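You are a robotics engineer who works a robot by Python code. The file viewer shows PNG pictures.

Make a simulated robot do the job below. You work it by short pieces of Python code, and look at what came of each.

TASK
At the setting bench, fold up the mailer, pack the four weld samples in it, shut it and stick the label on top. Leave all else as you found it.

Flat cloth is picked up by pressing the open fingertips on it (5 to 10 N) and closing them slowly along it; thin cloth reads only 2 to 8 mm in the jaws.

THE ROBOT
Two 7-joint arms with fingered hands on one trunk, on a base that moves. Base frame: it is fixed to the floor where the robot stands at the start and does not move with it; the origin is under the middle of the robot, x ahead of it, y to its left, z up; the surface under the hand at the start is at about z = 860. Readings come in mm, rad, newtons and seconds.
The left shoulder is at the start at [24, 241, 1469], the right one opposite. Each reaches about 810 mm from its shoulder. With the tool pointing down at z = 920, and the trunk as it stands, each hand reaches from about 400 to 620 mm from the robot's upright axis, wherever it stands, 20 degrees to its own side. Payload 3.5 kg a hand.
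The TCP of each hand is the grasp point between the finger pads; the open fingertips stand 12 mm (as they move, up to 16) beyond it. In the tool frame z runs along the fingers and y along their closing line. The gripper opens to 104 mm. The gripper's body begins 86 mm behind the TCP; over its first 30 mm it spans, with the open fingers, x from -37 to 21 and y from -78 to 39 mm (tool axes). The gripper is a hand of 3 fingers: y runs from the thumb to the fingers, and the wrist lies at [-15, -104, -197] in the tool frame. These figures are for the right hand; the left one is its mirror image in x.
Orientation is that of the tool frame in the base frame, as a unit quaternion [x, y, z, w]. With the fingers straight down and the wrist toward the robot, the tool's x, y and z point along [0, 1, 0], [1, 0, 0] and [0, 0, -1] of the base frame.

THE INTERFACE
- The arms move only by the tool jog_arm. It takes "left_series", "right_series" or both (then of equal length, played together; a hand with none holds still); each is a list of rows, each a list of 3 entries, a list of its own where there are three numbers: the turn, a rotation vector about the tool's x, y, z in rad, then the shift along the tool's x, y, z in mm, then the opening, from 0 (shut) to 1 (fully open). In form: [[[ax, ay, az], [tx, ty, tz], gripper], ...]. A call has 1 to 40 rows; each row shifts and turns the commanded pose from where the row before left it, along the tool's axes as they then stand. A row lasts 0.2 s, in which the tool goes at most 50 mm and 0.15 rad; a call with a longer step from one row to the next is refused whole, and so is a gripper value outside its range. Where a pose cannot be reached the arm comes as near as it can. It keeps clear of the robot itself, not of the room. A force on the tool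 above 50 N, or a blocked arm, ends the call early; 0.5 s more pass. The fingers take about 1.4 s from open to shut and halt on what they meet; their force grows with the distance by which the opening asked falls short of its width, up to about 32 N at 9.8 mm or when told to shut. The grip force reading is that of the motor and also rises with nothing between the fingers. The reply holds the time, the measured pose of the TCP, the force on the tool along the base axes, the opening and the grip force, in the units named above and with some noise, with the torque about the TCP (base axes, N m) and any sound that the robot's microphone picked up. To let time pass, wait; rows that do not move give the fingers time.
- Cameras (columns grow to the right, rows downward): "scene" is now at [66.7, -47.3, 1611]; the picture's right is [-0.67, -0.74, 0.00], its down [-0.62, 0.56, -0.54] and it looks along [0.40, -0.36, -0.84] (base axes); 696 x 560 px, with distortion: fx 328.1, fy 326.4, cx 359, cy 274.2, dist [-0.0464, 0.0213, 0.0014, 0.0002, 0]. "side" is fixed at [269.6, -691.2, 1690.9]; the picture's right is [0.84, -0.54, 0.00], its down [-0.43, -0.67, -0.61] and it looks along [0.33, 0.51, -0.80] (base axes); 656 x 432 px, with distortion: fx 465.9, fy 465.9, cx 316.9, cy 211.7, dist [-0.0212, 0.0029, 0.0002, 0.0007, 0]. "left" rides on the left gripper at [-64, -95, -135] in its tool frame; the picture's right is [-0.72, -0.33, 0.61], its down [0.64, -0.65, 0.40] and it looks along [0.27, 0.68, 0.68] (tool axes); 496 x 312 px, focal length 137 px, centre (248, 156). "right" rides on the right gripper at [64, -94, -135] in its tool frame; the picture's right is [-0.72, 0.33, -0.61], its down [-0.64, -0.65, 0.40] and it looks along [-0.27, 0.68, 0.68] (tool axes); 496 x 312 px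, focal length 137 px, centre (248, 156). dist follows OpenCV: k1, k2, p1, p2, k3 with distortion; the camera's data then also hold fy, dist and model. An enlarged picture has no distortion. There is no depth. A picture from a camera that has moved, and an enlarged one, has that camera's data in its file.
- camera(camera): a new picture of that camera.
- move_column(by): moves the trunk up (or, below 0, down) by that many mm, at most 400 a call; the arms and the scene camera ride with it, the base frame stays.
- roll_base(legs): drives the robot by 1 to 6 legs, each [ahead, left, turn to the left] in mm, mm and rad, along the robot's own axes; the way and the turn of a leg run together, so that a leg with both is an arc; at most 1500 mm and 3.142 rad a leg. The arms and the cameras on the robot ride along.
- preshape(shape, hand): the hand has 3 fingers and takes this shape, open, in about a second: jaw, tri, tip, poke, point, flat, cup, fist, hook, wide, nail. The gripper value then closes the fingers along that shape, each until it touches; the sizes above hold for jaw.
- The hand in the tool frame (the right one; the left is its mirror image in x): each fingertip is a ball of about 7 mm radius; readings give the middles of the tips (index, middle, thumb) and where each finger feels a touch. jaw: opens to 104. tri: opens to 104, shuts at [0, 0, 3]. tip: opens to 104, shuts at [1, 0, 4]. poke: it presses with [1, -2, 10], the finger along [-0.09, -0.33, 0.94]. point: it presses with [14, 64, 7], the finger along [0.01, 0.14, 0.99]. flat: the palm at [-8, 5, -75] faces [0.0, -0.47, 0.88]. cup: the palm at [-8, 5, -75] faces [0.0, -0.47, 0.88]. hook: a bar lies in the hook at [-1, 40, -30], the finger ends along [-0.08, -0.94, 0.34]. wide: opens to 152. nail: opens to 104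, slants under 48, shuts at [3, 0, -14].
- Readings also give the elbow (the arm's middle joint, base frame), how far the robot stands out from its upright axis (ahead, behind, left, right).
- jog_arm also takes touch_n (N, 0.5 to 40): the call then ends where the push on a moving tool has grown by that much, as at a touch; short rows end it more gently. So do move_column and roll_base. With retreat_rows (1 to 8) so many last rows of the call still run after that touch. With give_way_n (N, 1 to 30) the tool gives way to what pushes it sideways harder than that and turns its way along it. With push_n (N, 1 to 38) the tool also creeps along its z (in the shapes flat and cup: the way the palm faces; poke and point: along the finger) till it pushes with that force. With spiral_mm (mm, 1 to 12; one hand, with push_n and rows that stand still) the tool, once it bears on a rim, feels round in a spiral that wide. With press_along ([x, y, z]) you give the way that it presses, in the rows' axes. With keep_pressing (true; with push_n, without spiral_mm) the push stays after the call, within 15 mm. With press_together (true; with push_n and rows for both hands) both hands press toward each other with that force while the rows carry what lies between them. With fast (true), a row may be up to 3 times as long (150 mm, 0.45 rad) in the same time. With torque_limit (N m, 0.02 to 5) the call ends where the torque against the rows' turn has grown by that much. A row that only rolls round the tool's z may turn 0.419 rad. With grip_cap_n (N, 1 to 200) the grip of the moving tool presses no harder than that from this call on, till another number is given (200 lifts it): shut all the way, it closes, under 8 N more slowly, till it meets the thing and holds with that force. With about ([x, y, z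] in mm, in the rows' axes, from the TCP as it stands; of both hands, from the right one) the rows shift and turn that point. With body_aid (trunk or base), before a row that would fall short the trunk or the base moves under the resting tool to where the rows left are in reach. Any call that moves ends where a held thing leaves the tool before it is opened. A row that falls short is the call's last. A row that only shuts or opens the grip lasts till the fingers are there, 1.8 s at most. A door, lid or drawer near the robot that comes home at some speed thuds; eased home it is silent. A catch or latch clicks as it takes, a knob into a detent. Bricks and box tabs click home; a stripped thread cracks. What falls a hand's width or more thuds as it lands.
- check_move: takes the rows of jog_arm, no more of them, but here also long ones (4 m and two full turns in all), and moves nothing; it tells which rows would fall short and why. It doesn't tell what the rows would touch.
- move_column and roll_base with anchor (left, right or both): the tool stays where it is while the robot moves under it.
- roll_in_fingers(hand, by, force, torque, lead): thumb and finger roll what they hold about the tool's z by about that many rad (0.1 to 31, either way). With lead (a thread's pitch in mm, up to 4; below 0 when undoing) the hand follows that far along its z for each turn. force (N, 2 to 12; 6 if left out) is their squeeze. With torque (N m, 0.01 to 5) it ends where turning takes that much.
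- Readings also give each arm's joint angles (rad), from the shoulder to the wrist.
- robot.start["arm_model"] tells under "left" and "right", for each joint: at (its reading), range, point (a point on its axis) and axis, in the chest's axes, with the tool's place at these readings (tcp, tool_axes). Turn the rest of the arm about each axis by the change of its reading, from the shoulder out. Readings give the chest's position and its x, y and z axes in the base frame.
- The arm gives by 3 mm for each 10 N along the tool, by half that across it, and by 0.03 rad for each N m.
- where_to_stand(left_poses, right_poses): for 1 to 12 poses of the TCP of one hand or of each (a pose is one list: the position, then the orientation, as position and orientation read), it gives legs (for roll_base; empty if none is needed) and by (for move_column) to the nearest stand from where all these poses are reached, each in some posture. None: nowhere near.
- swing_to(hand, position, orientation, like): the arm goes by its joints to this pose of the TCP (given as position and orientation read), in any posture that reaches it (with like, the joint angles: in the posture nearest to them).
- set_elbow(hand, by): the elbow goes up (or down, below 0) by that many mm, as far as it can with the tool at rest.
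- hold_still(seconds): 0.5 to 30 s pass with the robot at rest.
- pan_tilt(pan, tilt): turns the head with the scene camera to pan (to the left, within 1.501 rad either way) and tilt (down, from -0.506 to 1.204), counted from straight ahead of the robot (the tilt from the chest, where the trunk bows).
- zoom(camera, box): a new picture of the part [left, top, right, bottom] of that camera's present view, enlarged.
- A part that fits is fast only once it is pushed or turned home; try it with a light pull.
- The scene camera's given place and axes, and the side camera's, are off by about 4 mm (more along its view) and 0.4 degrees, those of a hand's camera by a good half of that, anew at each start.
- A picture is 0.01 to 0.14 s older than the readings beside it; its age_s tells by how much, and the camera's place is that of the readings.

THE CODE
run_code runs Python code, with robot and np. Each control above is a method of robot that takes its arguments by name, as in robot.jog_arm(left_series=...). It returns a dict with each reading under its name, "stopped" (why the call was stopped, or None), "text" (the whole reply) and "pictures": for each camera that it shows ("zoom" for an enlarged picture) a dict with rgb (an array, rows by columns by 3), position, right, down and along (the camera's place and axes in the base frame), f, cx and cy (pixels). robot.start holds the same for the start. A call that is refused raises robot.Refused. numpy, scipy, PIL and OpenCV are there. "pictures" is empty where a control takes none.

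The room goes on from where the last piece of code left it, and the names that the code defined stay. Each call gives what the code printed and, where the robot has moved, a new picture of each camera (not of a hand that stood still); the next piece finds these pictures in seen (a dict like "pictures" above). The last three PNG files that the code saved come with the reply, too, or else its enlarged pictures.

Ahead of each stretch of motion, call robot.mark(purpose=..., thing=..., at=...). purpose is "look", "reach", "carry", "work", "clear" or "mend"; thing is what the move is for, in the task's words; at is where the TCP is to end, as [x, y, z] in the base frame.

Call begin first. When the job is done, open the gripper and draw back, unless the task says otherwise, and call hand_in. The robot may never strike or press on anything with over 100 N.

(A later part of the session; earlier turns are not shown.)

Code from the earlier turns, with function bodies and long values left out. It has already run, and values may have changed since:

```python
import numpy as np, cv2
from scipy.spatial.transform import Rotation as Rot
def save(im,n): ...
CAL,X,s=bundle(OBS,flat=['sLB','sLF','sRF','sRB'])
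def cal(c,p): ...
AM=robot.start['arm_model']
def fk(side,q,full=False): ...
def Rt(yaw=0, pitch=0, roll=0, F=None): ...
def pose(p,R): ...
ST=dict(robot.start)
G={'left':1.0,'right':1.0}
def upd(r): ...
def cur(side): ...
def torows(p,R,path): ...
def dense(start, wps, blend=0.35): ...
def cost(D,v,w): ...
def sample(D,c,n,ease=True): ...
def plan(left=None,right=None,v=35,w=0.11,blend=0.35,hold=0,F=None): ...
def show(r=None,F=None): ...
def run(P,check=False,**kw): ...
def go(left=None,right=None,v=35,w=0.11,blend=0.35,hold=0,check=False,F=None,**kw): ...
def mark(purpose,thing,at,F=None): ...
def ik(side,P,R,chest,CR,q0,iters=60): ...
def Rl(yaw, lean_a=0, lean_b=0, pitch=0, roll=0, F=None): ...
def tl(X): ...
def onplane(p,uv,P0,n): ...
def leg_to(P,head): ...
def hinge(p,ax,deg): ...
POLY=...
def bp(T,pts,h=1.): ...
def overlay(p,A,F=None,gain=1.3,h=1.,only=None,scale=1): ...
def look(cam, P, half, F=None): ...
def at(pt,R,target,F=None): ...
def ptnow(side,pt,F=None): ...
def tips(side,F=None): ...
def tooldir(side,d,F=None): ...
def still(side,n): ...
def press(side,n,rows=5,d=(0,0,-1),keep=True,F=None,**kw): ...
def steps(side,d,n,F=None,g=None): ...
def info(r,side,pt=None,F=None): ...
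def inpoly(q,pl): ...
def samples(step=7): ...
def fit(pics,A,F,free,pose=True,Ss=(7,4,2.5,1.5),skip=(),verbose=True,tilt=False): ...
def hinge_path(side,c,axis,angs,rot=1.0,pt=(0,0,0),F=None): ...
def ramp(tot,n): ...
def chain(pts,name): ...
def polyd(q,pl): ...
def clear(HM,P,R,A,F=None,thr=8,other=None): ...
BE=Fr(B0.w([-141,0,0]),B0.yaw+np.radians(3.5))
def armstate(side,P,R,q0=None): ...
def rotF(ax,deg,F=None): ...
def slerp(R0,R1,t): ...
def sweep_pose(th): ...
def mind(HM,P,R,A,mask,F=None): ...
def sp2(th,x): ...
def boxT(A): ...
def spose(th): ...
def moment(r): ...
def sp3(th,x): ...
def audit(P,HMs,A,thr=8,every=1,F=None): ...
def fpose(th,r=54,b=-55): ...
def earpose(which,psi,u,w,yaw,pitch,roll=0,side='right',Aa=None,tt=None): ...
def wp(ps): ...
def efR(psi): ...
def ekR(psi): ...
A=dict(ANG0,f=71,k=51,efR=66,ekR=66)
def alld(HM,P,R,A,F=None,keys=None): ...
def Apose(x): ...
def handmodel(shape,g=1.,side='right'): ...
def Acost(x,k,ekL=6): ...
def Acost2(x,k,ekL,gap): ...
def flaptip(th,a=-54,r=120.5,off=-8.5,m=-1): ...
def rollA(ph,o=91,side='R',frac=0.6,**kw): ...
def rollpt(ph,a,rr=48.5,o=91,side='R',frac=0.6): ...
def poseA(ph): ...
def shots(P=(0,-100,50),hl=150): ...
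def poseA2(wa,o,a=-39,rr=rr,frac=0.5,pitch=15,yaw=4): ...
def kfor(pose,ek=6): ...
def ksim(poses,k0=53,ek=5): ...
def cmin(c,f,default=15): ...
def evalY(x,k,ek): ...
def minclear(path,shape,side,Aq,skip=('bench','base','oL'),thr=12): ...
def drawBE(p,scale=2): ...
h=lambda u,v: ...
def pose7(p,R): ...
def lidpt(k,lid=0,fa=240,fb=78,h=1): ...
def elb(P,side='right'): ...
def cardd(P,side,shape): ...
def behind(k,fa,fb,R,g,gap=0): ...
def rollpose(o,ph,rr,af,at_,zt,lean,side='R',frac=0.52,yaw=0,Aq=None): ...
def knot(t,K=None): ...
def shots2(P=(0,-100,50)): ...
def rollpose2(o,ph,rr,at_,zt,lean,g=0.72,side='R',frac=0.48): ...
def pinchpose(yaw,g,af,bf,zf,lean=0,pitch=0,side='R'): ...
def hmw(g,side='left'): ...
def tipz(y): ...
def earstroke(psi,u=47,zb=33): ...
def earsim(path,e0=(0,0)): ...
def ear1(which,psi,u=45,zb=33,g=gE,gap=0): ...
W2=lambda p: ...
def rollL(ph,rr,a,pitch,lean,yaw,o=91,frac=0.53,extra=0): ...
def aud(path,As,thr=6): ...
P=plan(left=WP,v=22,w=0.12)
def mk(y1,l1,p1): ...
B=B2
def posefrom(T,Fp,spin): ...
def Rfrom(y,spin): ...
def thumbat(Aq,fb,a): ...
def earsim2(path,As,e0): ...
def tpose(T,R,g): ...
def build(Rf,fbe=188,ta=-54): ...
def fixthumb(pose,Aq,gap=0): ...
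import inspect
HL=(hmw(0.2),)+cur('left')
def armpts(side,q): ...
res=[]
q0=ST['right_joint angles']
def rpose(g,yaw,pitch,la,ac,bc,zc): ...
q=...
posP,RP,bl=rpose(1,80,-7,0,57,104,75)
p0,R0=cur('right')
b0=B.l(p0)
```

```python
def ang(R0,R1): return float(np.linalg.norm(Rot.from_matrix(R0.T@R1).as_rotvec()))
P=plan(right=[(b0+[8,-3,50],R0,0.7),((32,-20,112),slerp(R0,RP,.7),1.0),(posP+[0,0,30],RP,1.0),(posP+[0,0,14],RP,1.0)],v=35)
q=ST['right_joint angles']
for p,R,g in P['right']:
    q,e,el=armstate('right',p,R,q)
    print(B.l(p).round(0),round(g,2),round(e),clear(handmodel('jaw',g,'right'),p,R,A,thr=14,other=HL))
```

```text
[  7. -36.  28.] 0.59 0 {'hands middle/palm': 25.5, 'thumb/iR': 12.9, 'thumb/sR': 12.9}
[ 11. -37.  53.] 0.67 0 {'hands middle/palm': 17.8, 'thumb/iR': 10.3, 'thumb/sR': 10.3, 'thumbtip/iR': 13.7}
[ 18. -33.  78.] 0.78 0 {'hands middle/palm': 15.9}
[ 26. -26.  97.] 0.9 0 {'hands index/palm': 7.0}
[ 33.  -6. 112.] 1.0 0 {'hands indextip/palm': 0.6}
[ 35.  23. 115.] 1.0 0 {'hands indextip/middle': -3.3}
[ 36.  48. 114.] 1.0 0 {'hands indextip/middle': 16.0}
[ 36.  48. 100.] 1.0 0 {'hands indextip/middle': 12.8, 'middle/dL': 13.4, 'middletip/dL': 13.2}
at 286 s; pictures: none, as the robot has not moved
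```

```python
P=plan(right=[(b0+[10,-3,60],R0,0.6),((36,-34,136),slerp(R0,RP,.7),.9),((38,42,146),RP,1.0),(posP+[0,0,14],RP,1.0)],v=35)
q=ST['right_joint angles']
for p,R,g in P['right']:
    q,e,el=armstate('right',p,R,q)
    print(B.l(p).round(0),round(g,2),round(e),q.round(2),clear(handmodel('jaw',g,'right'),p,R,A,thr=14,other=HL))
run(P,check=True)
```

```text
[  8. -36.  29.] 0.56 0 [ 0.98  0.14 -0.84  0.86  1.32 -1.32 -1.3 ] {'hands middle/palm': 25.5, 'thumb/iR': 13.2, 'thumb/sR': 13.2}
[ 12. -37.  55.] 0.58 0 [ 1.01  0.15 -0.83  0.91  1.33 -1.36 -1.25] {'hands middle/palm': 18.8, 'thumb/iR': 13.4, 'thumb/sR': 13.4}
[ 19. -37.  86.] 0.66 0 [ 1.06  0.16 -0.83  0.94  1.32 -1.41 -1.18] {'hands middle/palm': 23.5}
[ 28. -35. 113.] 0.79 0 [ 1.12  0.14 -0.84  0.94  1.3  -1.44 -1.11] {'hands indextip/palm': 21.6}
[ 36. -22. 136.] 0.91 0 [ 1.18  0.09 -0.86  0.92  1.28 -1.46 -1.03] {'hands indextip/palm': 21.0}
[ 37.   9. 142.] 0.96 0 [ 1.2   0.03 -0.88  0.9   1.25 -1.45 -0.97] {'hands indextip/palm': 17.5}
[ 38.  40. 140.] 1.0 0 [ 1.21 -0.04 -0.91  0.86  1.22 -1.42 -0.92] {'hands indextip/palm': 22.8}
[ 37.  46. 114.] 1.0 0 [ 1.18 -0.07 -0.92  0.81  1.2  -1.37 -0.95] {'hands indextip/middle': 15.3}
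[ 36.  48. 100.] 1.0 0 [ 1.17 -0.08 -0.93  0.78  1.19 -1.34 -0.98] {'hands indextip/middle': 12.8, 'middle/dL': 13.4, 'middletip/dL': 13.2}
9 rows; every row is in reach
right fingertips at the last pose, as now bent (base frame): [[422.0, -293.0, 936.0], [437.0, -298.0, 936.0], [407.0, -363.0, 945.0]]
at 286 s; pictures: scene, side
```

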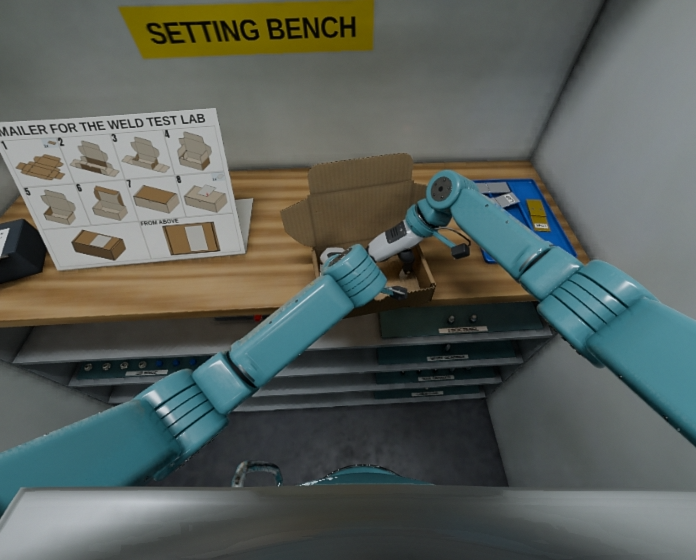

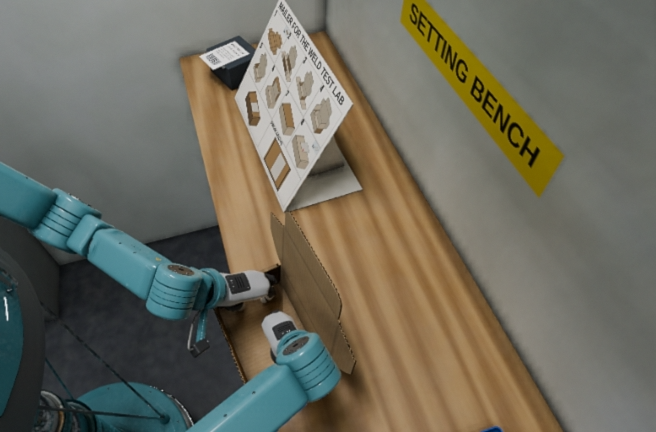

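```python
import re,json
def cmdoff(side):
    t=robot.check_move(**{side+'_series':still(side,1)})['text']
    m=re.search(side+r' fingertips at the last pose.*?: (\[\[.*\]\])',t); T=np.array(json.loads(m.group(1)))
    p,R=cur(side); now=p+np.array(ST[side+'_fingertips'])@R.T
    return (T-now).mean(0)
def runo(P,offs=None,**kw):
    # as run, but starting from the commanded pose (offs: world offsets of commanded from measured)
    offs=offs or {}
    n=len(next(iter(P.values()))); r=None
    args={s_+'_series':torows(cur(s_)[0]+offs.get(s_,0),cur(s_)[1],P[s_]) for s_ in P}
    for i in range(0,n,40):
        r=upd(robot.jog_arm(**{k:v[i:i+40] for k,v in args.items()},**kw))
        for s_ in P: G[s_]=P[s_][min(i+39,n-1)][2]
        if r['stopped']: break
    return r
off=cmdoff('right'); print(off@B.R)
off=np.array([0,0,off[2]])
P=plan(right=[(b0+[10,-3,60],R0,0.6),((36,-34,136),slerp(R0,RP,.7),.9),((38,42,146),RP,1.0),(posP+[0,0,16],RP,1.0)],v=32)
P['right']=[(p0+off*0.3,R0,G['right'])]+P['right']
mark('reach','top of the left side wall of the mailer',posP+[0,0,16])
r=runo(P,{'right':off}); show(r); info(r,'right'); info(r,'left')
p2=look('side',(30,90,60),90,B); save(p2['rgb'],'b.png')
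p1=look('scene',(30,90,60),90,B); save(p1['rgb'],'a.png')
```

```text
[ -1.7959  -3.0472 -16.5302]
   left_touch: [[-9.6, 17.5, 10.7], [16.7, 20.6, 5.2], [-0.6, -21.7, 10.0]]
left [ 0.4 84.3 15.3] F [-2.5 -2.8 18.7] w 30.4 gf 0.7 elb [-251.  294.  167.] q [ 0.54  0.02 -0.86  1.5  -0.34 -1.61  0.92]
right [ 33.   44.7 101.7] F [-0.7  1.1  0.4] w 96.0 gf 0.0 elb [-221. -153.  310.] q [ 1.19 -0.03 -1.02  0.83  1.28 -1.31 -0.93]
right tips [[36.0, 102.2, 92.0], [53.7, 100.2, 91.1], [23.0, -13.2, 107.2]] touch None meanF None 
left tips [[18.5, 80.6, 12.7], [22.3, 95.7, 14.6], [-18.8, 86.7, 14.2]] touch [[-9.6, 17.5, 10.7], [16.7, 20.6, 5.2], [-0.6, -21.7, 10.0]] meanF None
at 290 s; pictures: scene, right, side, b.png, a.png
```

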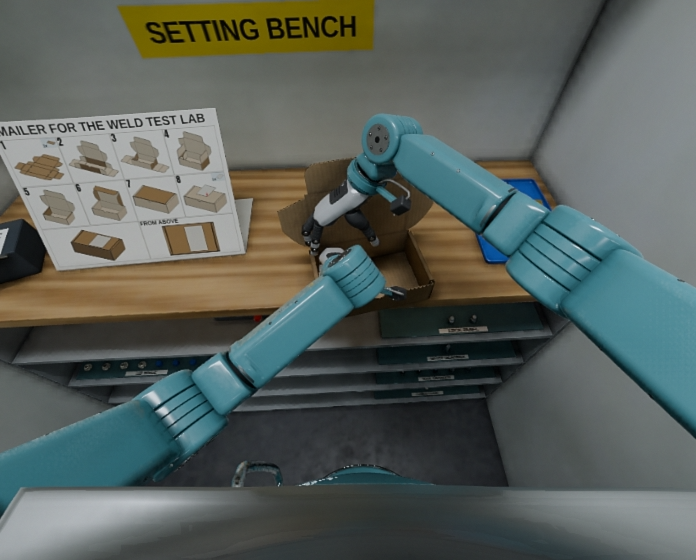

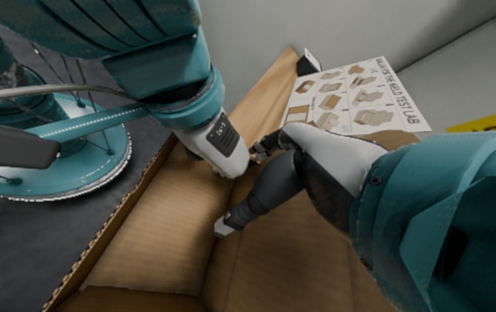

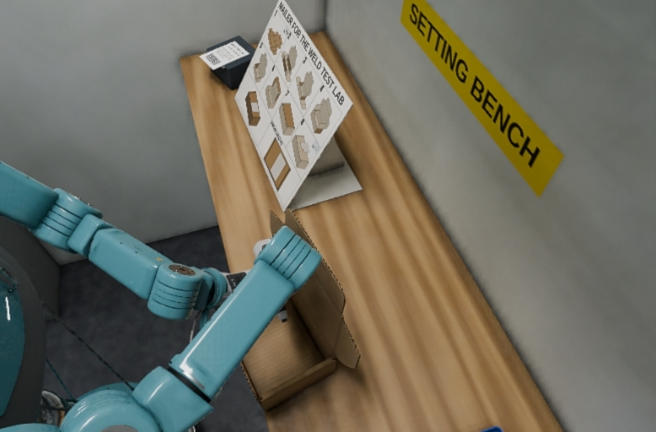

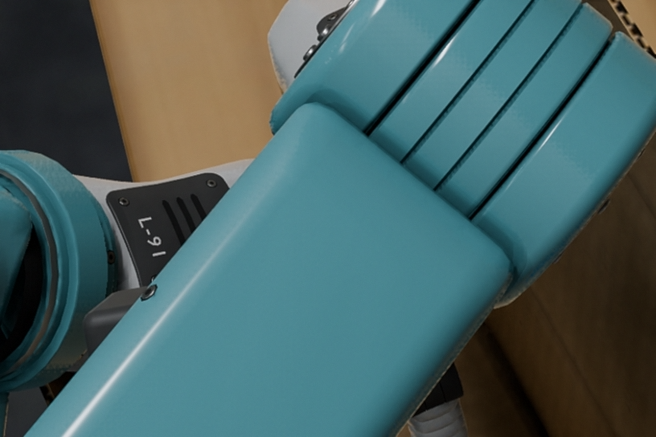

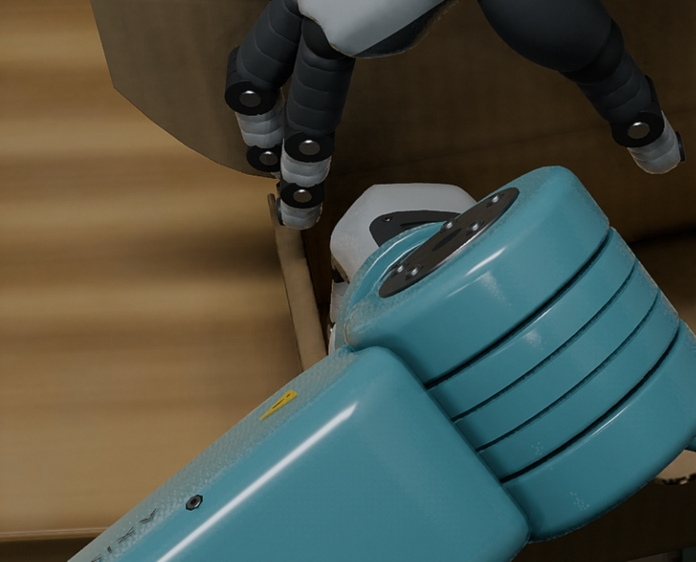

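```python
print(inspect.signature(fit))
pa=look('scene',(30,0,60),230,B); pb=look('side',(30,-40,60),200,B)
pr=cal('right',robot.camera(camera='right')['pictures']['right']) if 'right' in CAL else None
A2,F2=fit([pa,pb],A,B,['f','k'],True,(8,5,3,2))
save(overlay(pa,A2,F2),'a.png'); save(overlay(pb,A2,F2),'b.png')
print(B.l(F2.o), np.degrees(F2.yaw-B.yaw))
```

```text
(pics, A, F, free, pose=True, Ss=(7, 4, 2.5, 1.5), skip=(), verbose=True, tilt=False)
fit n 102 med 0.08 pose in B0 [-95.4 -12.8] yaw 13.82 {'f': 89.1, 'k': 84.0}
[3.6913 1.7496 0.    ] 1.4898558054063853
at 294 s; pictures: a.png, b.png
```

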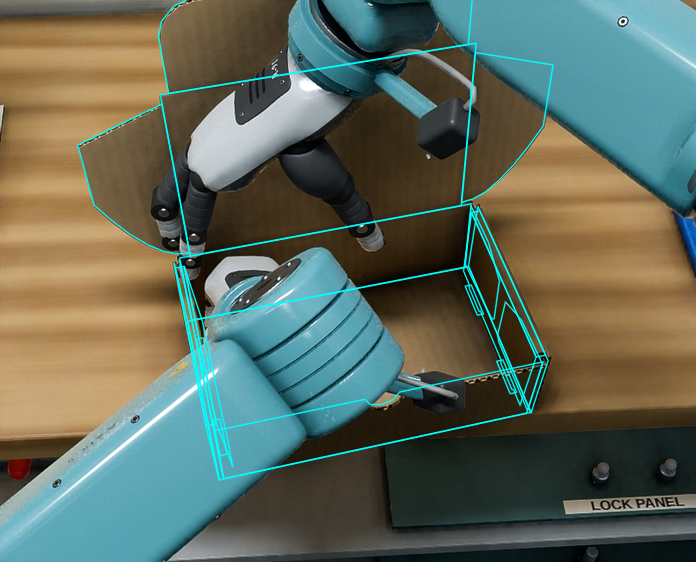

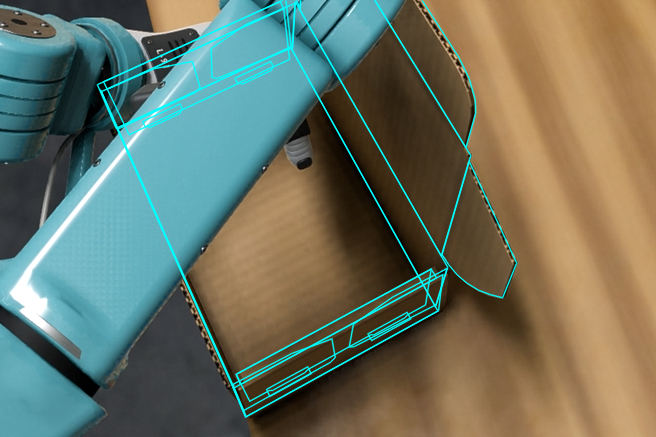

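```python
A2,F2=fit([pa,pb],dict(A,f=82,k=84),F2,['k'],True,(3,2))
B=F2; A.update(k=83,f=82)
HL=(hmw(0.2),)+cur('left')
posP,RP,bl=rpose(1,82,-7,0,56,102.3,75); print(posP,bl, tips('right'), tips('left'))
print(clear(handmodel('jaw',1,'right'),B.w(posP),RP,A,thr=12,other=HL))
mark('work','top of the left side wall of the mailer',posP-[0,0,2])
P=plan(right=[(posP+[0,0,10],RP,1.0),(posP+[0,0,5],RP,1.0)],v=8)
r=run(P,touch_n=4); show(r); info(r,'right')
```

```text
fit n 105 med 0.47 pose in B0 [-93.6 -12.3] yaw 13.7 {'k': 84.6}
[36.9558 45.8319 86.2214] [[ 39.1739 104.7263  75.4963]
 [ 56.     102.3     75.    ]] [[ 32.8  99.7  92. ]
 [ 50.5  97.3  91.1]
 [ 17.1 -15.4 107.2]] [[ 14.7  78.5  12.7]
 [ 18.9  93.5  14.6]
 [-22.4  85.5  14.2]]
{'collar/tuck': 9.2, 'hands indextip/middle': 7.7, 'index/ekL': 8.3, 'index/iL': 6.8, 'index/oL': 7.5, 'index/sL': 6.7, 'indextip/ekL': 3.5, 'indextip/iL': 2.2, 'indextip/oL': 2.7, 'indextip/sL': 1.9, 'middle/dL': 11.2, 'middle/ekL': 10.6, 'middle/iL': 8.1, 'middle/oL': 8.4, 'middle/sL': 7.9, 'middletip/dL': 10.9, 'middletip/ekL': 4.2, 'middletip/iL': 1.4, 'middletip/lid': 11.6, 'middletip/oL': 3.3, 'middletip/sL': 1.4}
   left_touch: [[-9.1, 17.6, 11.7], [18.3, 21.4, 4.0], [-1.2, -20.6, 10.8]]
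left [-3.  82.6 15.2] F [-1.8 -3.2 18.2] w 31.0 gf 0.3 elb [-248.  299.  167.] q [ 0.54  0.02 -0.86  1.5  -0.34 -1.61  0.92]
right [38.  46.  92.3] F [ 1.6 -0.6 -0.1] w 96.0 gf 0.1 elb [-220. -120.  328.] q [ 1.23 -0.12 -1.05  0.62  1.35 -1.28 -1.1 ]
right tips [[38.9, 103.6, 82.6], [56.7, 102.3, 81.8], [30.2, -12.2, 97.8]] touch None meanF None
at 295 s; pictures: scene, right, side
```

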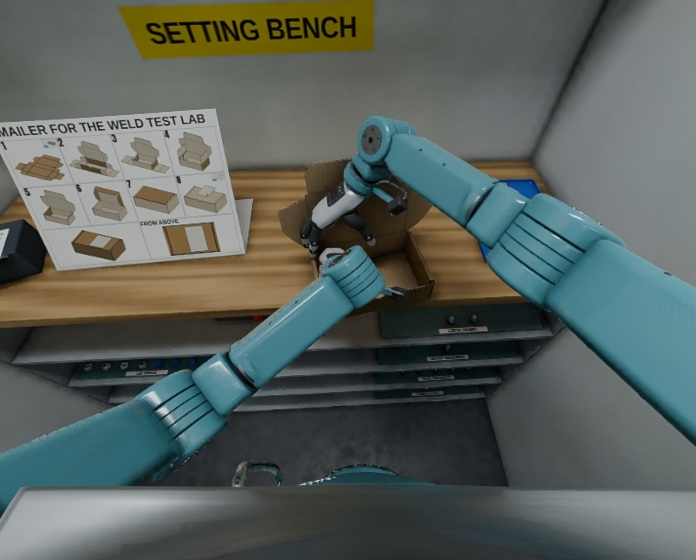

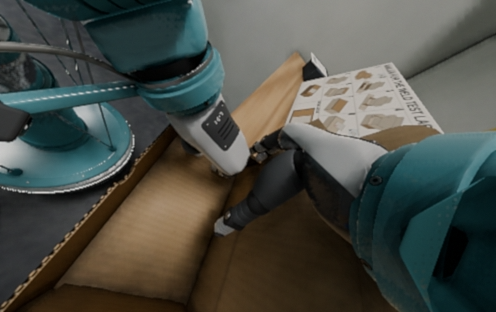

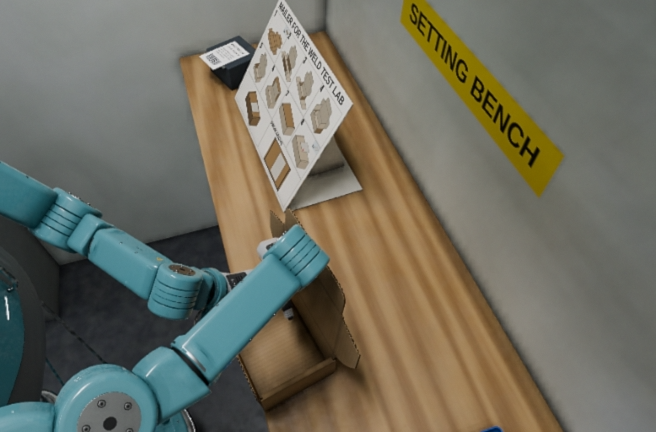

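```python
r=press('right',14,rows=8); info(r,'right'); info(r,'left')
p1=look('scene',(30,90,60),70,B); save(p1['rgb'],'a.png')
```

```text
left_mean force: [-1.57, -2.31, 18.2]
   left_touch: [[-9.4, 19.8, 11.2], [17.1, 21.6, 4.6], [-0.9, -20.4, 10.8]]
   right_mean force: [-1.97, -1.49, 10.99]
   right_touch: [-, [-11.8, 61.2, 11.7], -]
   heard: click, click
left [-3.6 82.7 15.5] F [-1.6 -2.3 17.7] w 30.2 gf 0.7 elb [-248.  300.  172.] q [ 0.54  0.02 -0.86  1.5  -0.34 -1.61  0.92]
right [39.8 48.7 83.7] F [-2.9 -2.7 14.3] w 96.7 gf 0.0 elb [-223. -121.  320.] q [ 1.22 -0.12 -1.04  0.59  1.36 -1.26 -1.15]
right tips [[40.4, 106.5, 75.5], [58.6, 104.5, 74.1], [32.3, -9.7, 87.6]] touch [None, [-11.8, 61.2, 11.7], None] meanF [-1.84 -1.65 10.99] 
left tips [[15.4, 78.3, 12.9], [18.9, 93.1, 16.0], [-21.9, 85.8, 13.1]] touch [[-9.4, 19.8, 11.2], [17.1, 21.6, 4.6], [-0.9, -20.4, 10.8]] meanF [-1.38 -2.43 18.2 ]
at 300 s; pictures: scene, right, side, a.png
```

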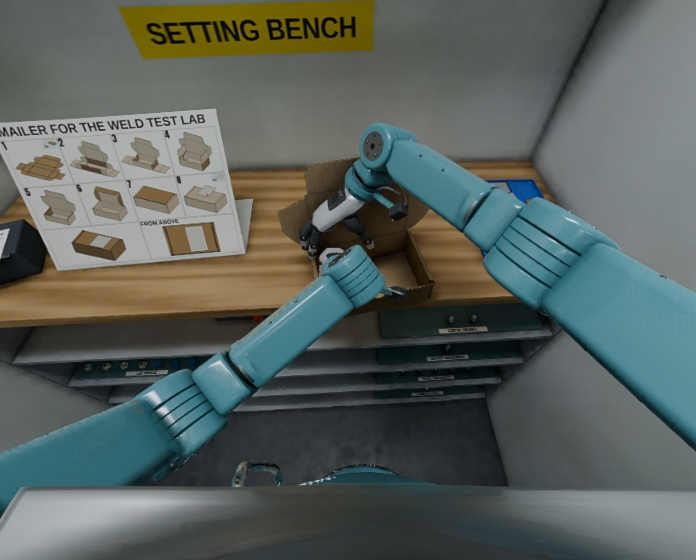

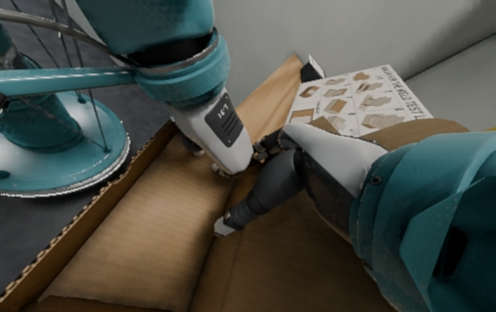

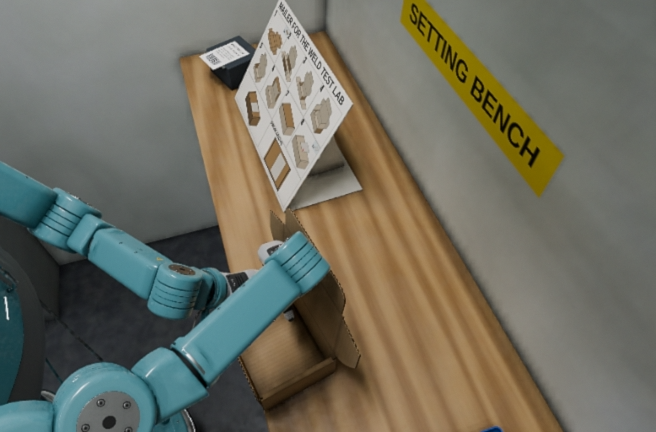

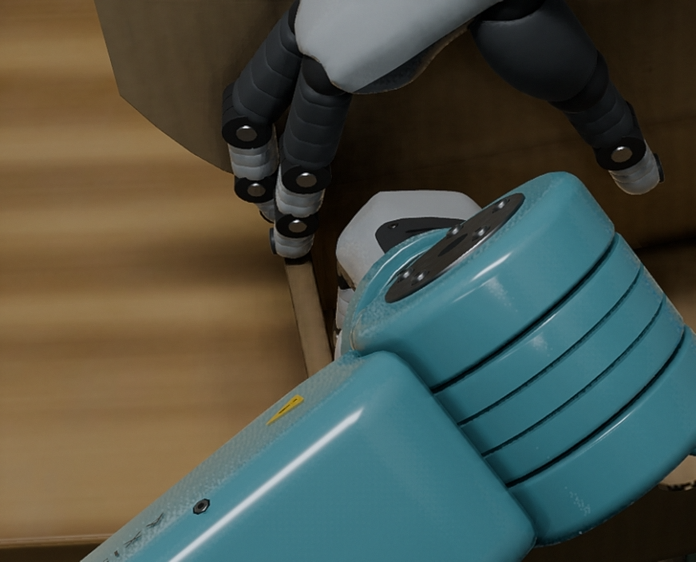

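```python
A.update(oL=90,sL=90,iL=90)
off=cmdoff('right'); print(off@B.R)
HL=(hmw(0.2),)+cur('left')
p0,R0=cur('right'); b0=B.l(p0)
g=0.6; RQ=Rl(80,5,0,8); posQ=at((0,-(7.5+52*g),2.5),RQ,(15,-102.8,74)); print(posQ)
P=plan(right=[((38,44,146),R0,1.0),((36,-30,140),slerp(R0,RQ,.5),.85),(posQ+[0,0,22],RQ,g),(posQ+[0,0,7],RQ,g)],v=32)
q=ST['right_joint angles']
for p,R,g_ in P['right']:
    q,e,el=armstate('right',p,R,q)
    print(B.l(p).round(0),round(g_,2),round(e),q.round(2),BE.l(B.w(el)).round(0),clear(handmodel('jaw',g_,'right'),p,R,A,thr=10,other=HL))
print(POLY['dL'],POLY['tuck'],POLY['lid'],POLY['f'])
print(BE.l(B.o),np.degrees(B.yaw-BE.yaw))
```

```text
[ -0.9809  -1.8028 -11.3863]
[ 20.8841 -65.4015  82.4065]
[39. 48. 97.] 1.0 0 [ 1.23 -0.1  -1.04  0.64  1.36 -1.28 -1.11] [-151. -179.  326.] {'collar/tuck': 9.1, 'hands indextip/middle': 13.3}
[ 39.  46. 122.] 1.0 0 [ 1.26 -0.07 -1.03  0.73  1.37 -1.33 -1.05] [-147. -189.  332.] {'hands indextip/middle': 19.6}
[ 38.  30. 144.] 0.97 0 [ 1.26  0.   -1.01  0.83  1.39 -1.37 -1.02] [-146. -212.  333.] {'hands indextip/palm': 23.1}
[ 37.   0. 142.] 0.91 0 [ 1.22  0.1  -0.97  0.91  1.42 -1.36 -1.06] [-150. -241.  322.] {'hands indextip/palm': 26.1}
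[ 35. -29. 137.] 0.84 0 [ 1.17  0.18 -0.93  0.97  1.46 -1.35 -1.12] [-158. -267.  311.] {'hands indextip/palm': 32.6}
[ 27. -50. 120.] 0.71 0 [ 1.1   0.26 -0.88  1.02  1.5  -1.31 -1.19] [-172. -290.  292.] {}
[ 21. -65. 103.] 0.6 0 [ 1.03  0.31 -0.85  1.04  1.54 -1.28 -1.27] [-184. -304.  278.] {}
[ 21. -65.  89.] 0.6 0 [ 1.02  0.3  -0.85  1.    1.54 -1.27 -1.3 ] [-186. -301.  274.] {'thumbtip/iR': 7.6, 'thumbtip/oR': 8.2, 'thumbtip/sR': 7.5}
[(132, 97), (133.5, 105), (138, 114), (146, 123), (158, 133), (172, 142), (187, 150.5), (234, 150.5), (252.5, 97)] [(259, -92), (259, 92), (296, 92), (305, 89), (313, 81), (316.5, 70), (316.5, -70), (313, -81), (305, -89), (296, -92)] [(129.3, -97), (129.3, 97), (259, 97), (259, -97)] [(-66.5, -104.5), (-66.5, 104.5), (-129.5, 104.5), (-129.5, 11), (-122, 7.5), (-119, 0), (-122, -7.5), (-129.5, -11), (-129.5, -104.5)]
[ 46.5875 -15.2097   0.    ] 10.19638392231271
at 303 s; pictures: scene, side
```

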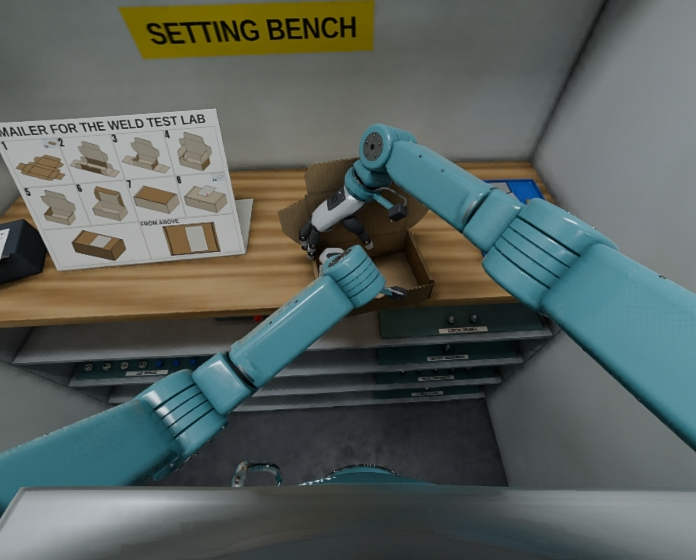

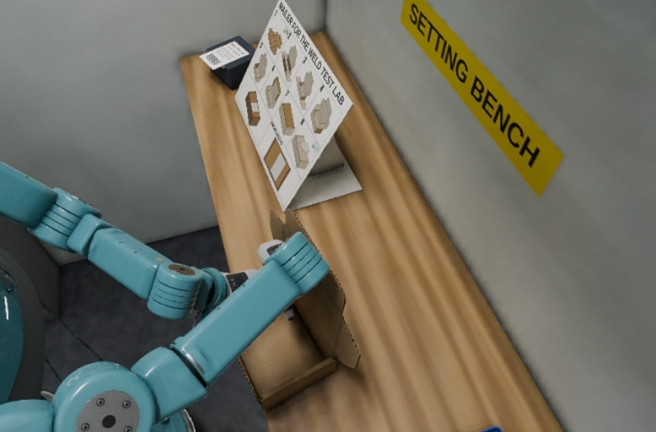

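```python
off=np.array([0,0,off[2]])+B.R@np.array([-0.5,-1,0])
P['right']=[(p0+off*0.2,R0,G['right'])]+P['right']
mark('reach','top of the right side wall of the mailer',posQ+[0,0,7])
r=runo(P,{'right':off}); show(r); info(r,'right')
pa=look('scene',(20,-60,50),150,B); pb=look('side',(20,-60,50),150,B)
A2,F2=fit([pa,pb],A,B,['k'],True,(4,3,2)); print(B.l(F2.o), np.degrees(F2.yaw-B.yaw))
save(overlay(pa,A2,F2),'a.png'); save(pb['rgb'],'b.png')
```

```text
left_touch: [[-9.3, 20.8, 10.3], [17.8, 21.3, 5.2], [-0.7, -21.6, 11.1]]
left [-4.1 81.9 15.1] F [-1.7 -1.7 18.5] w 30.1 gf 0.6 elb [-247.  300.  169.] q [ 0.54  0.01 -0.86  1.5  -0.34 -1.61  0.92]
right [ 19.6 -66.1  92.4] F [0.5 0.3 0.7] w 62.6 gf 0.1 elb [-273. -255.  293.] q [ 1.11  0.36 -1.06  1.04  1.69 -1.18 -1.26]
right tips [[20.1, -27.3, 92.4], [36.6, -30.8, 93.9], [13.4, -104.1, 85.3]] touch None meanF None 
fit n 87 med 0.37 pose in B0 [-92.4 -11.9] yaw 13.45 {'k': 84.9}
[1.1992 0.186  0.    ] -0.2490560597133773
at 306 s; pictures: scene, right, side, a.png, b.png
```

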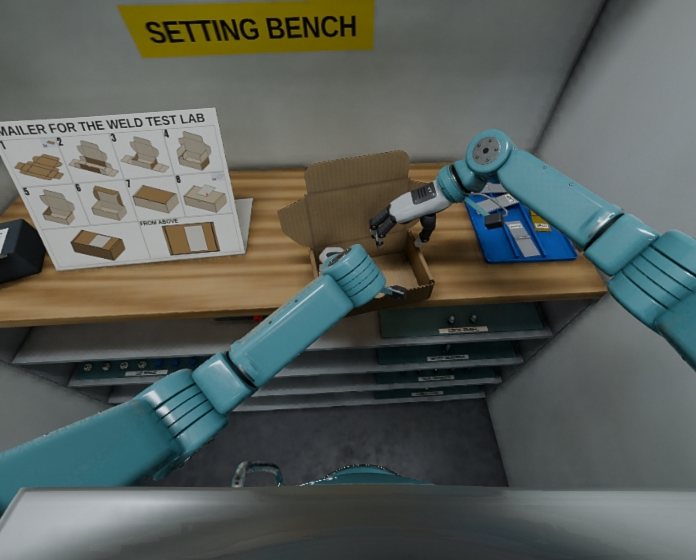

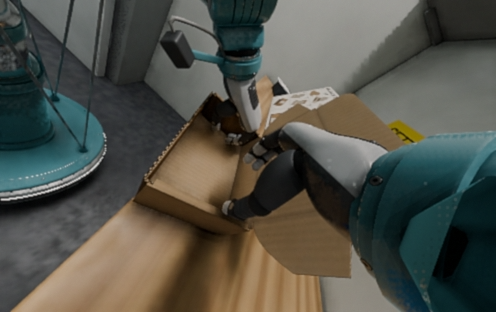

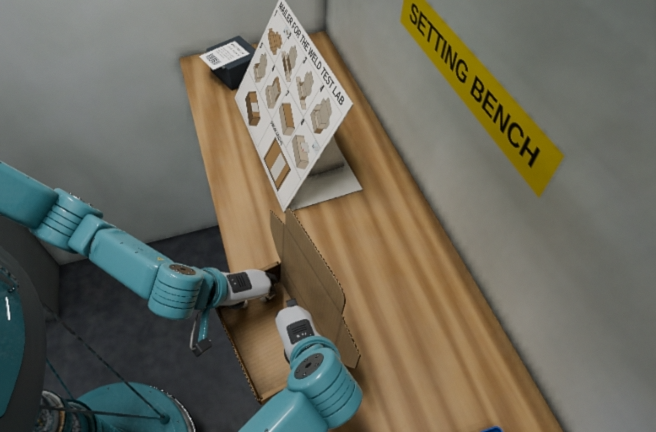

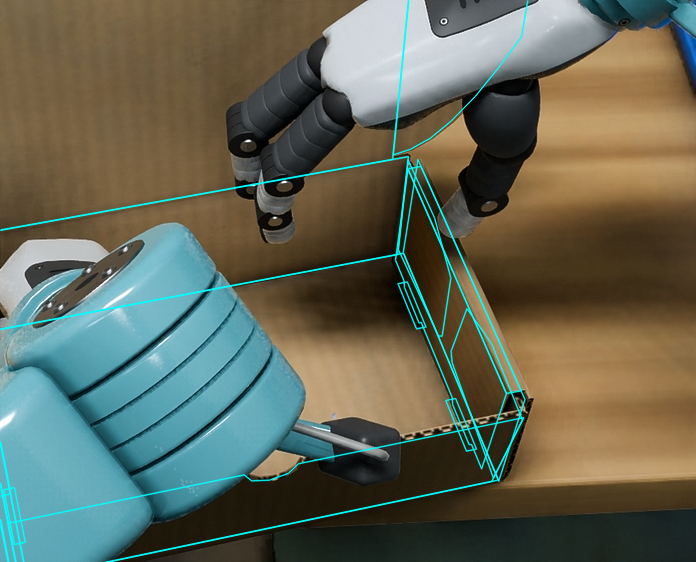

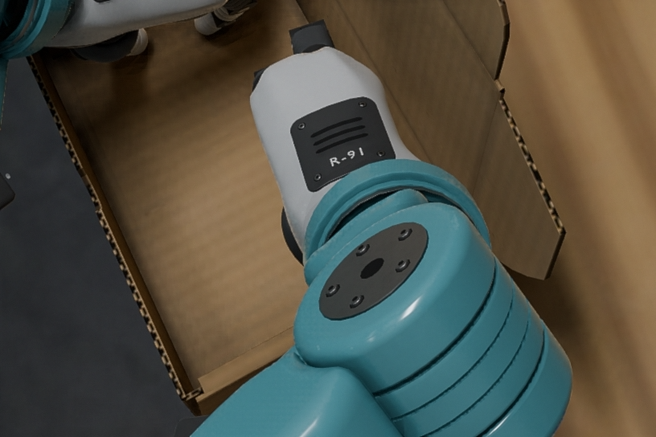

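```python
mark('work','top of the right side wall of the mailer',posQ)
rows=[[[0,0,0],tooldir('right',(0,0.8,-4)),G['right']]]+still('right',7)
r=upd(robot.jog_arm(right_series=rows,push_n=14,press_along=tooldir('right',(0,0,-1)),keep_pressing=True)); show(r); info(r,'right')
pa=look('scene',(20,-60,50),110,B); save(pa['rgb'],'a.png')
pt=look('scene',(200,-380,0),180,BE); save(pt['rgb'],'b.png')
```

```text
left_mean force: [-0.93, -2.35, 17.69]
   left_touch: [[-8.6, 20.4, 10.8], [16.9, 21.8, 5.4], [-0.5, -20.5, 11.1]]
   right_mean force: [-1.55, -0.13, 13.02]
   right_touch: [-, -, [4.2, -43.9, 11.9]]
left [-5.2 82.1 15. ] F [-0.7 -2.1 17.1] w 30.0 gf 0.4 elb [-247.  300.  169.] q [ 0.54  0.01 -0.86  1.5  -0.34 -1.61  0.92]
right [ 21.1 -65.8  83.1] F [-3.4 -0.4 16.4] w 65.0 gf 0.0 elb [-271. -251.  289.] q [ 1.1   0.34 -1.06  1.01  1.67 -1.16 -1.27]
right tips [[21.8, -27.0, 82.6], [38.3, -30.5, 84.1], [14.8, -103.8, 76.5]] touch [None, None, [4.2, -43.9, 11.9]] meanF [-1.53 -0.26 13.02]
at 308 s; pictures: scene, right, side, a.png, b.png
```

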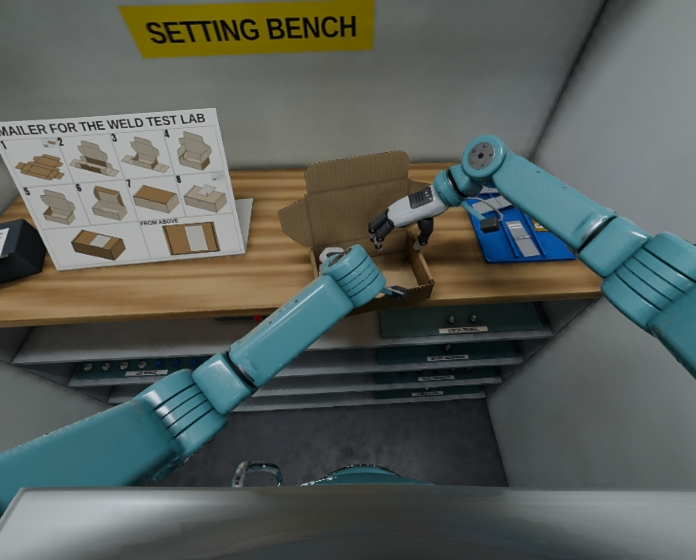

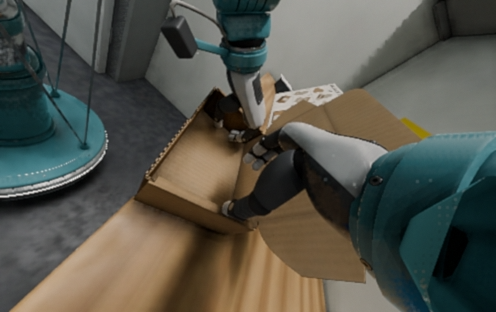

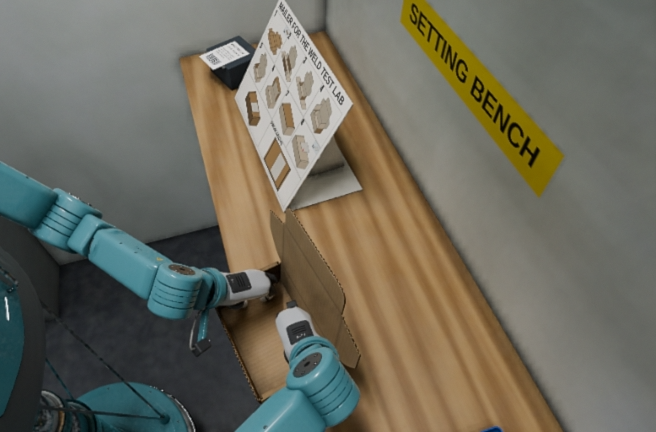

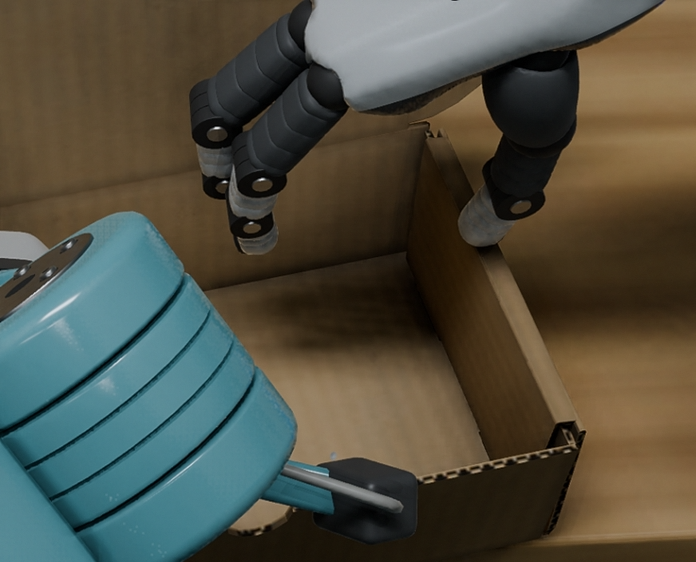

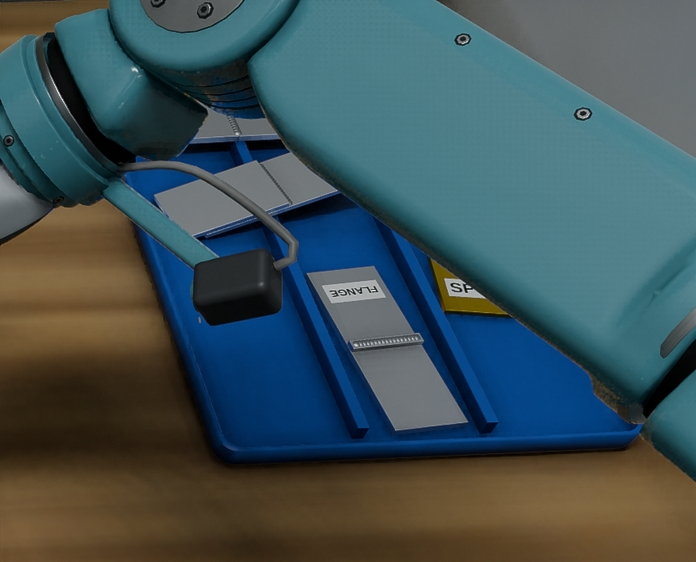

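```python
print(ptnow('right',[4.2,-43.9,11.9]))
offL=cmdoff('left'); print(offL@B.R)
p0,R0=cur('left'); b0=B.l(p0)
HR=(handmodel('jaw',.6,'right'),)+cur('right')
RL1=Rl(-15,10,0,0)
P=plan(left=[(b0+[0,-7,14],R0,0.2),((-6,74,85),slerp(R0,RL1,.3),0.2),((-60,130,150),slerp(R0,RL1,.8),0.2),((-110,210,170),RL1,0.2)],v=35)
q=ST['left_joint angles']
for p,R,g_ in P['left']:
    q,e,el=armstate('left',p,R,q)
    print(B.l(p).round(0),round(g_,2),round(e),q.round(2),BE.l(B.w(el)).round(0),clear(hmw(g_),p,R,A,thr=10,other=HR))
print(cardd(P,'left','jaw'))
print(AM['left']['range'])
```

```text
[  10.8145 -106.9275   66.0846]
[-1.2804  4.7833 -9.1796]
[-5. 76. 29.] 0.2 0 [ 0.56 -0.   -0.86  1.52 -0.34 -1.65  0.9 ] [-247.  231.  172.] {'middle/iL': 7.1, 'middletip/ekL': 9.5, 'middletip/iL': 6.3}
[-6. 75. 59.] 0.2 0 [ 0.57  0.02 -0.84  1.63 -0.31 -1.69  0.85] [-244.  238.  173.] {'middle/iL': 9.2, 'middle/sL': 9.3, 'middletip/iL': 8.3, 'middletip/sL': 9.5}
[-12.  81.  92.] 0.2 0 [ 0.56  0.06 -0.82  1.79 -0.27 -1.74  0.79] [-244.  251.  172.] {}
[-31. 100. 115.] 0.2 0 [ 0.52  0.13 -0.8   1.98 -0.24 -1.79  0.75] [-255.  273.  166.] {}
[-49. 119. 136.] 0.2 0 [ 0.48  0.2  -0.78  2.16 -0.2  -1.84  0.71] [-264.  294.  162.] {}
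[-68. 144. 152.] 0.2 0 [ 0.43  0.27 -0.74  2.32 -0.16 -1.87  0.69] [-277.  316.  159.] {}
[-86. 172. 161.] 0.2 0 [ 0.36  0.35 -0.69  2.46 -0.12 -1.89  0.68] [-295.  342.  158.] {}
[-102.  197.  167.] 0.2 32 [ 0.29  0.43 -0.63  2.49 -0.07 -1.89  0.68] [-313.  367.  159.] {}
[-110.  210.  170.] 0.2 55 [ 0.25  0.47 -0.59  2.49 -0.04 -1.88  0.68] [-326.  381.  162.] {}
[206. 214. 223. 231. 243. 254. 264. 274. 281.]
[[-1.15192, 2.96706], [-0.40143, 2.56563], [-2.56563, 2.56563], [0.03491, 2.51327], [-2.86234, 2.86234], [-2.00713, 2.00713], [-3.00197, 3.00197]]
at 308 s; pictures: scene, side
```

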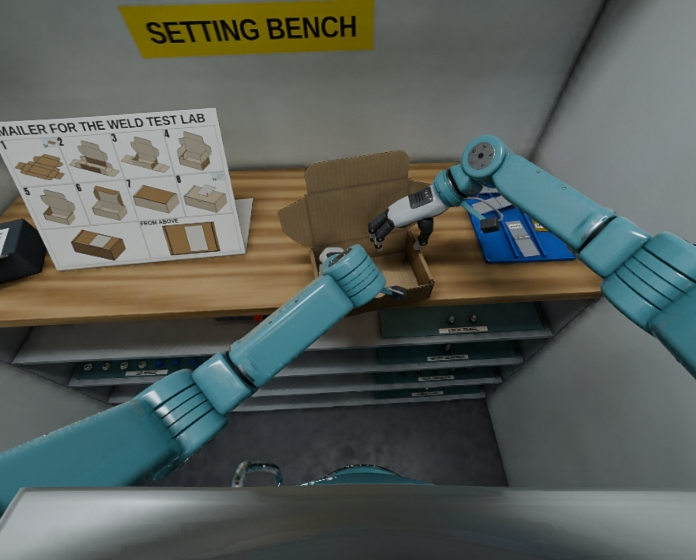

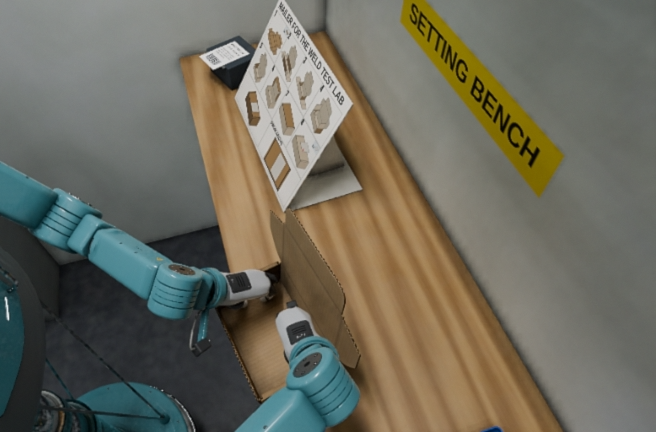

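```python
RL1=Rt(-10,0,0,BE); pk=B.l(BE.w((-85,265,135)))
P=plan(left=[(b0+[0,-7,14],R0,0.2),((-6,74,88),slerp(R0,RL1,.2),0.2),((-25,140,120),slerp(R0,RL1,.6),0.2),(pk,RL1,0.2)],v=38)
q=ST['left_joint angles']; bad=False
for p,R,g_ in P['left']:
    q,e,el=armstate('left',p,R,q); c=clear(hmw(g_),p,R,A,thr=10,other=HR)
    print(B.l(p).round(0),round(e),q.round(2),c); bad|=e>3
if not bad:
    P['left']=[(p0+B.R@np.array([0,-2,0]),R0,0.2)]+P['left']
    mark('clear','mailer',pk)
    r=runo(P,{'left':offL}); show(r)
    pa=look('scene',(10,0,40),170,B); pb=look('side',(10,40,40),150,B)
    A2,F2=fit([pa,pb],A,B,['k','f'],True,(4,3,2)); print(B.l(F2.o), np.degrees(F2.yaw-B.yaw))
    save(overlay(pa,A2,F2),'a.png'); save(pb['rgb'],'b.png'); save(look('side',(0,100,35),70,B)['rgb'],'c.png')
```

```text
[-5. 76. 30.] 0 [ 0.56 -0.   -0.86  1.52 -0.34 -1.65  0.9 ] {'middle/iL': 7.2, 'middletip/ekL': 9.6, 'middletip/iL': 6.4}
[-6. 75. 61.] 0 [ 0.58  0.01 -0.83  1.62 -0.29 -1.71  0.83] {'middle/iL': 9.1, 'middle/sL': 9.1, 'middletip/iL': 8.2, 'middletip/sL': 8.8}
[-10.  86.  93.] 0 [ 0.58  0.06 -0.79  1.77 -0.22 -1.77  0.75] {}
[-19. 118. 109.] 0 [ 0.53  0.16 -0.71  1.96 -0.11 -1.79  0.68] {}
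[-29. 151. 120.] 0 [ 0.48  0.26 -0.63  2.11 -0.01 -1.8   0.62] {}
[-41. 186. 124.] 0 [ 0.4   0.35 -0.54  2.23  0.09 -1.79  0.59] {}
[-53. 220. 128.] 0 [ 0.31  0.45 -0.44  2.33  0.2  -1.76  0.56] {}
[-64. 254. 131.] 0 [ 0.21  0.55 -0.3   2.41  0.32 -1.71  0.53] {}
[-75. 284. 134.] 0 [ 0.1   0.64 -0.17  2.46  0.44 -1.64  0.5 ] {}
[-80. 299. 135.] 0 [ 0.03  0.68 -0.08  2.48  0.51 -1.6   0.48] {}
   right_touch: [-, -, [3.3, -44.5, 10.7]]
left [-78.2 297.1 136.7] F [ 0.2 -0.4 -0.5] w 31.5 gf 0.0 elb [-329.  524.  187.] q [ 0.05  0.66 -0.09  2.48  0.5  -1.63  0.47]
right [ 20.  -64.9  82.1] F [-3.5 -1.5 13.3] w 61.3 gf 0.0 elb [-273. -252.  291.] q [ 1.1   0.34 -1.06  1.01  1.67 -1.16 -1.27]
fit n 108 med 0.38 pose in B0 [-93.8 -12.2] yaw 14.22 {'k': 84.5, 'f': 86.9}
[-0.1537  0.1709  0.    ] 0.5285844003925483
at 311 s; pictures: scene, right, left, side, a.png, b.png, c.png
```

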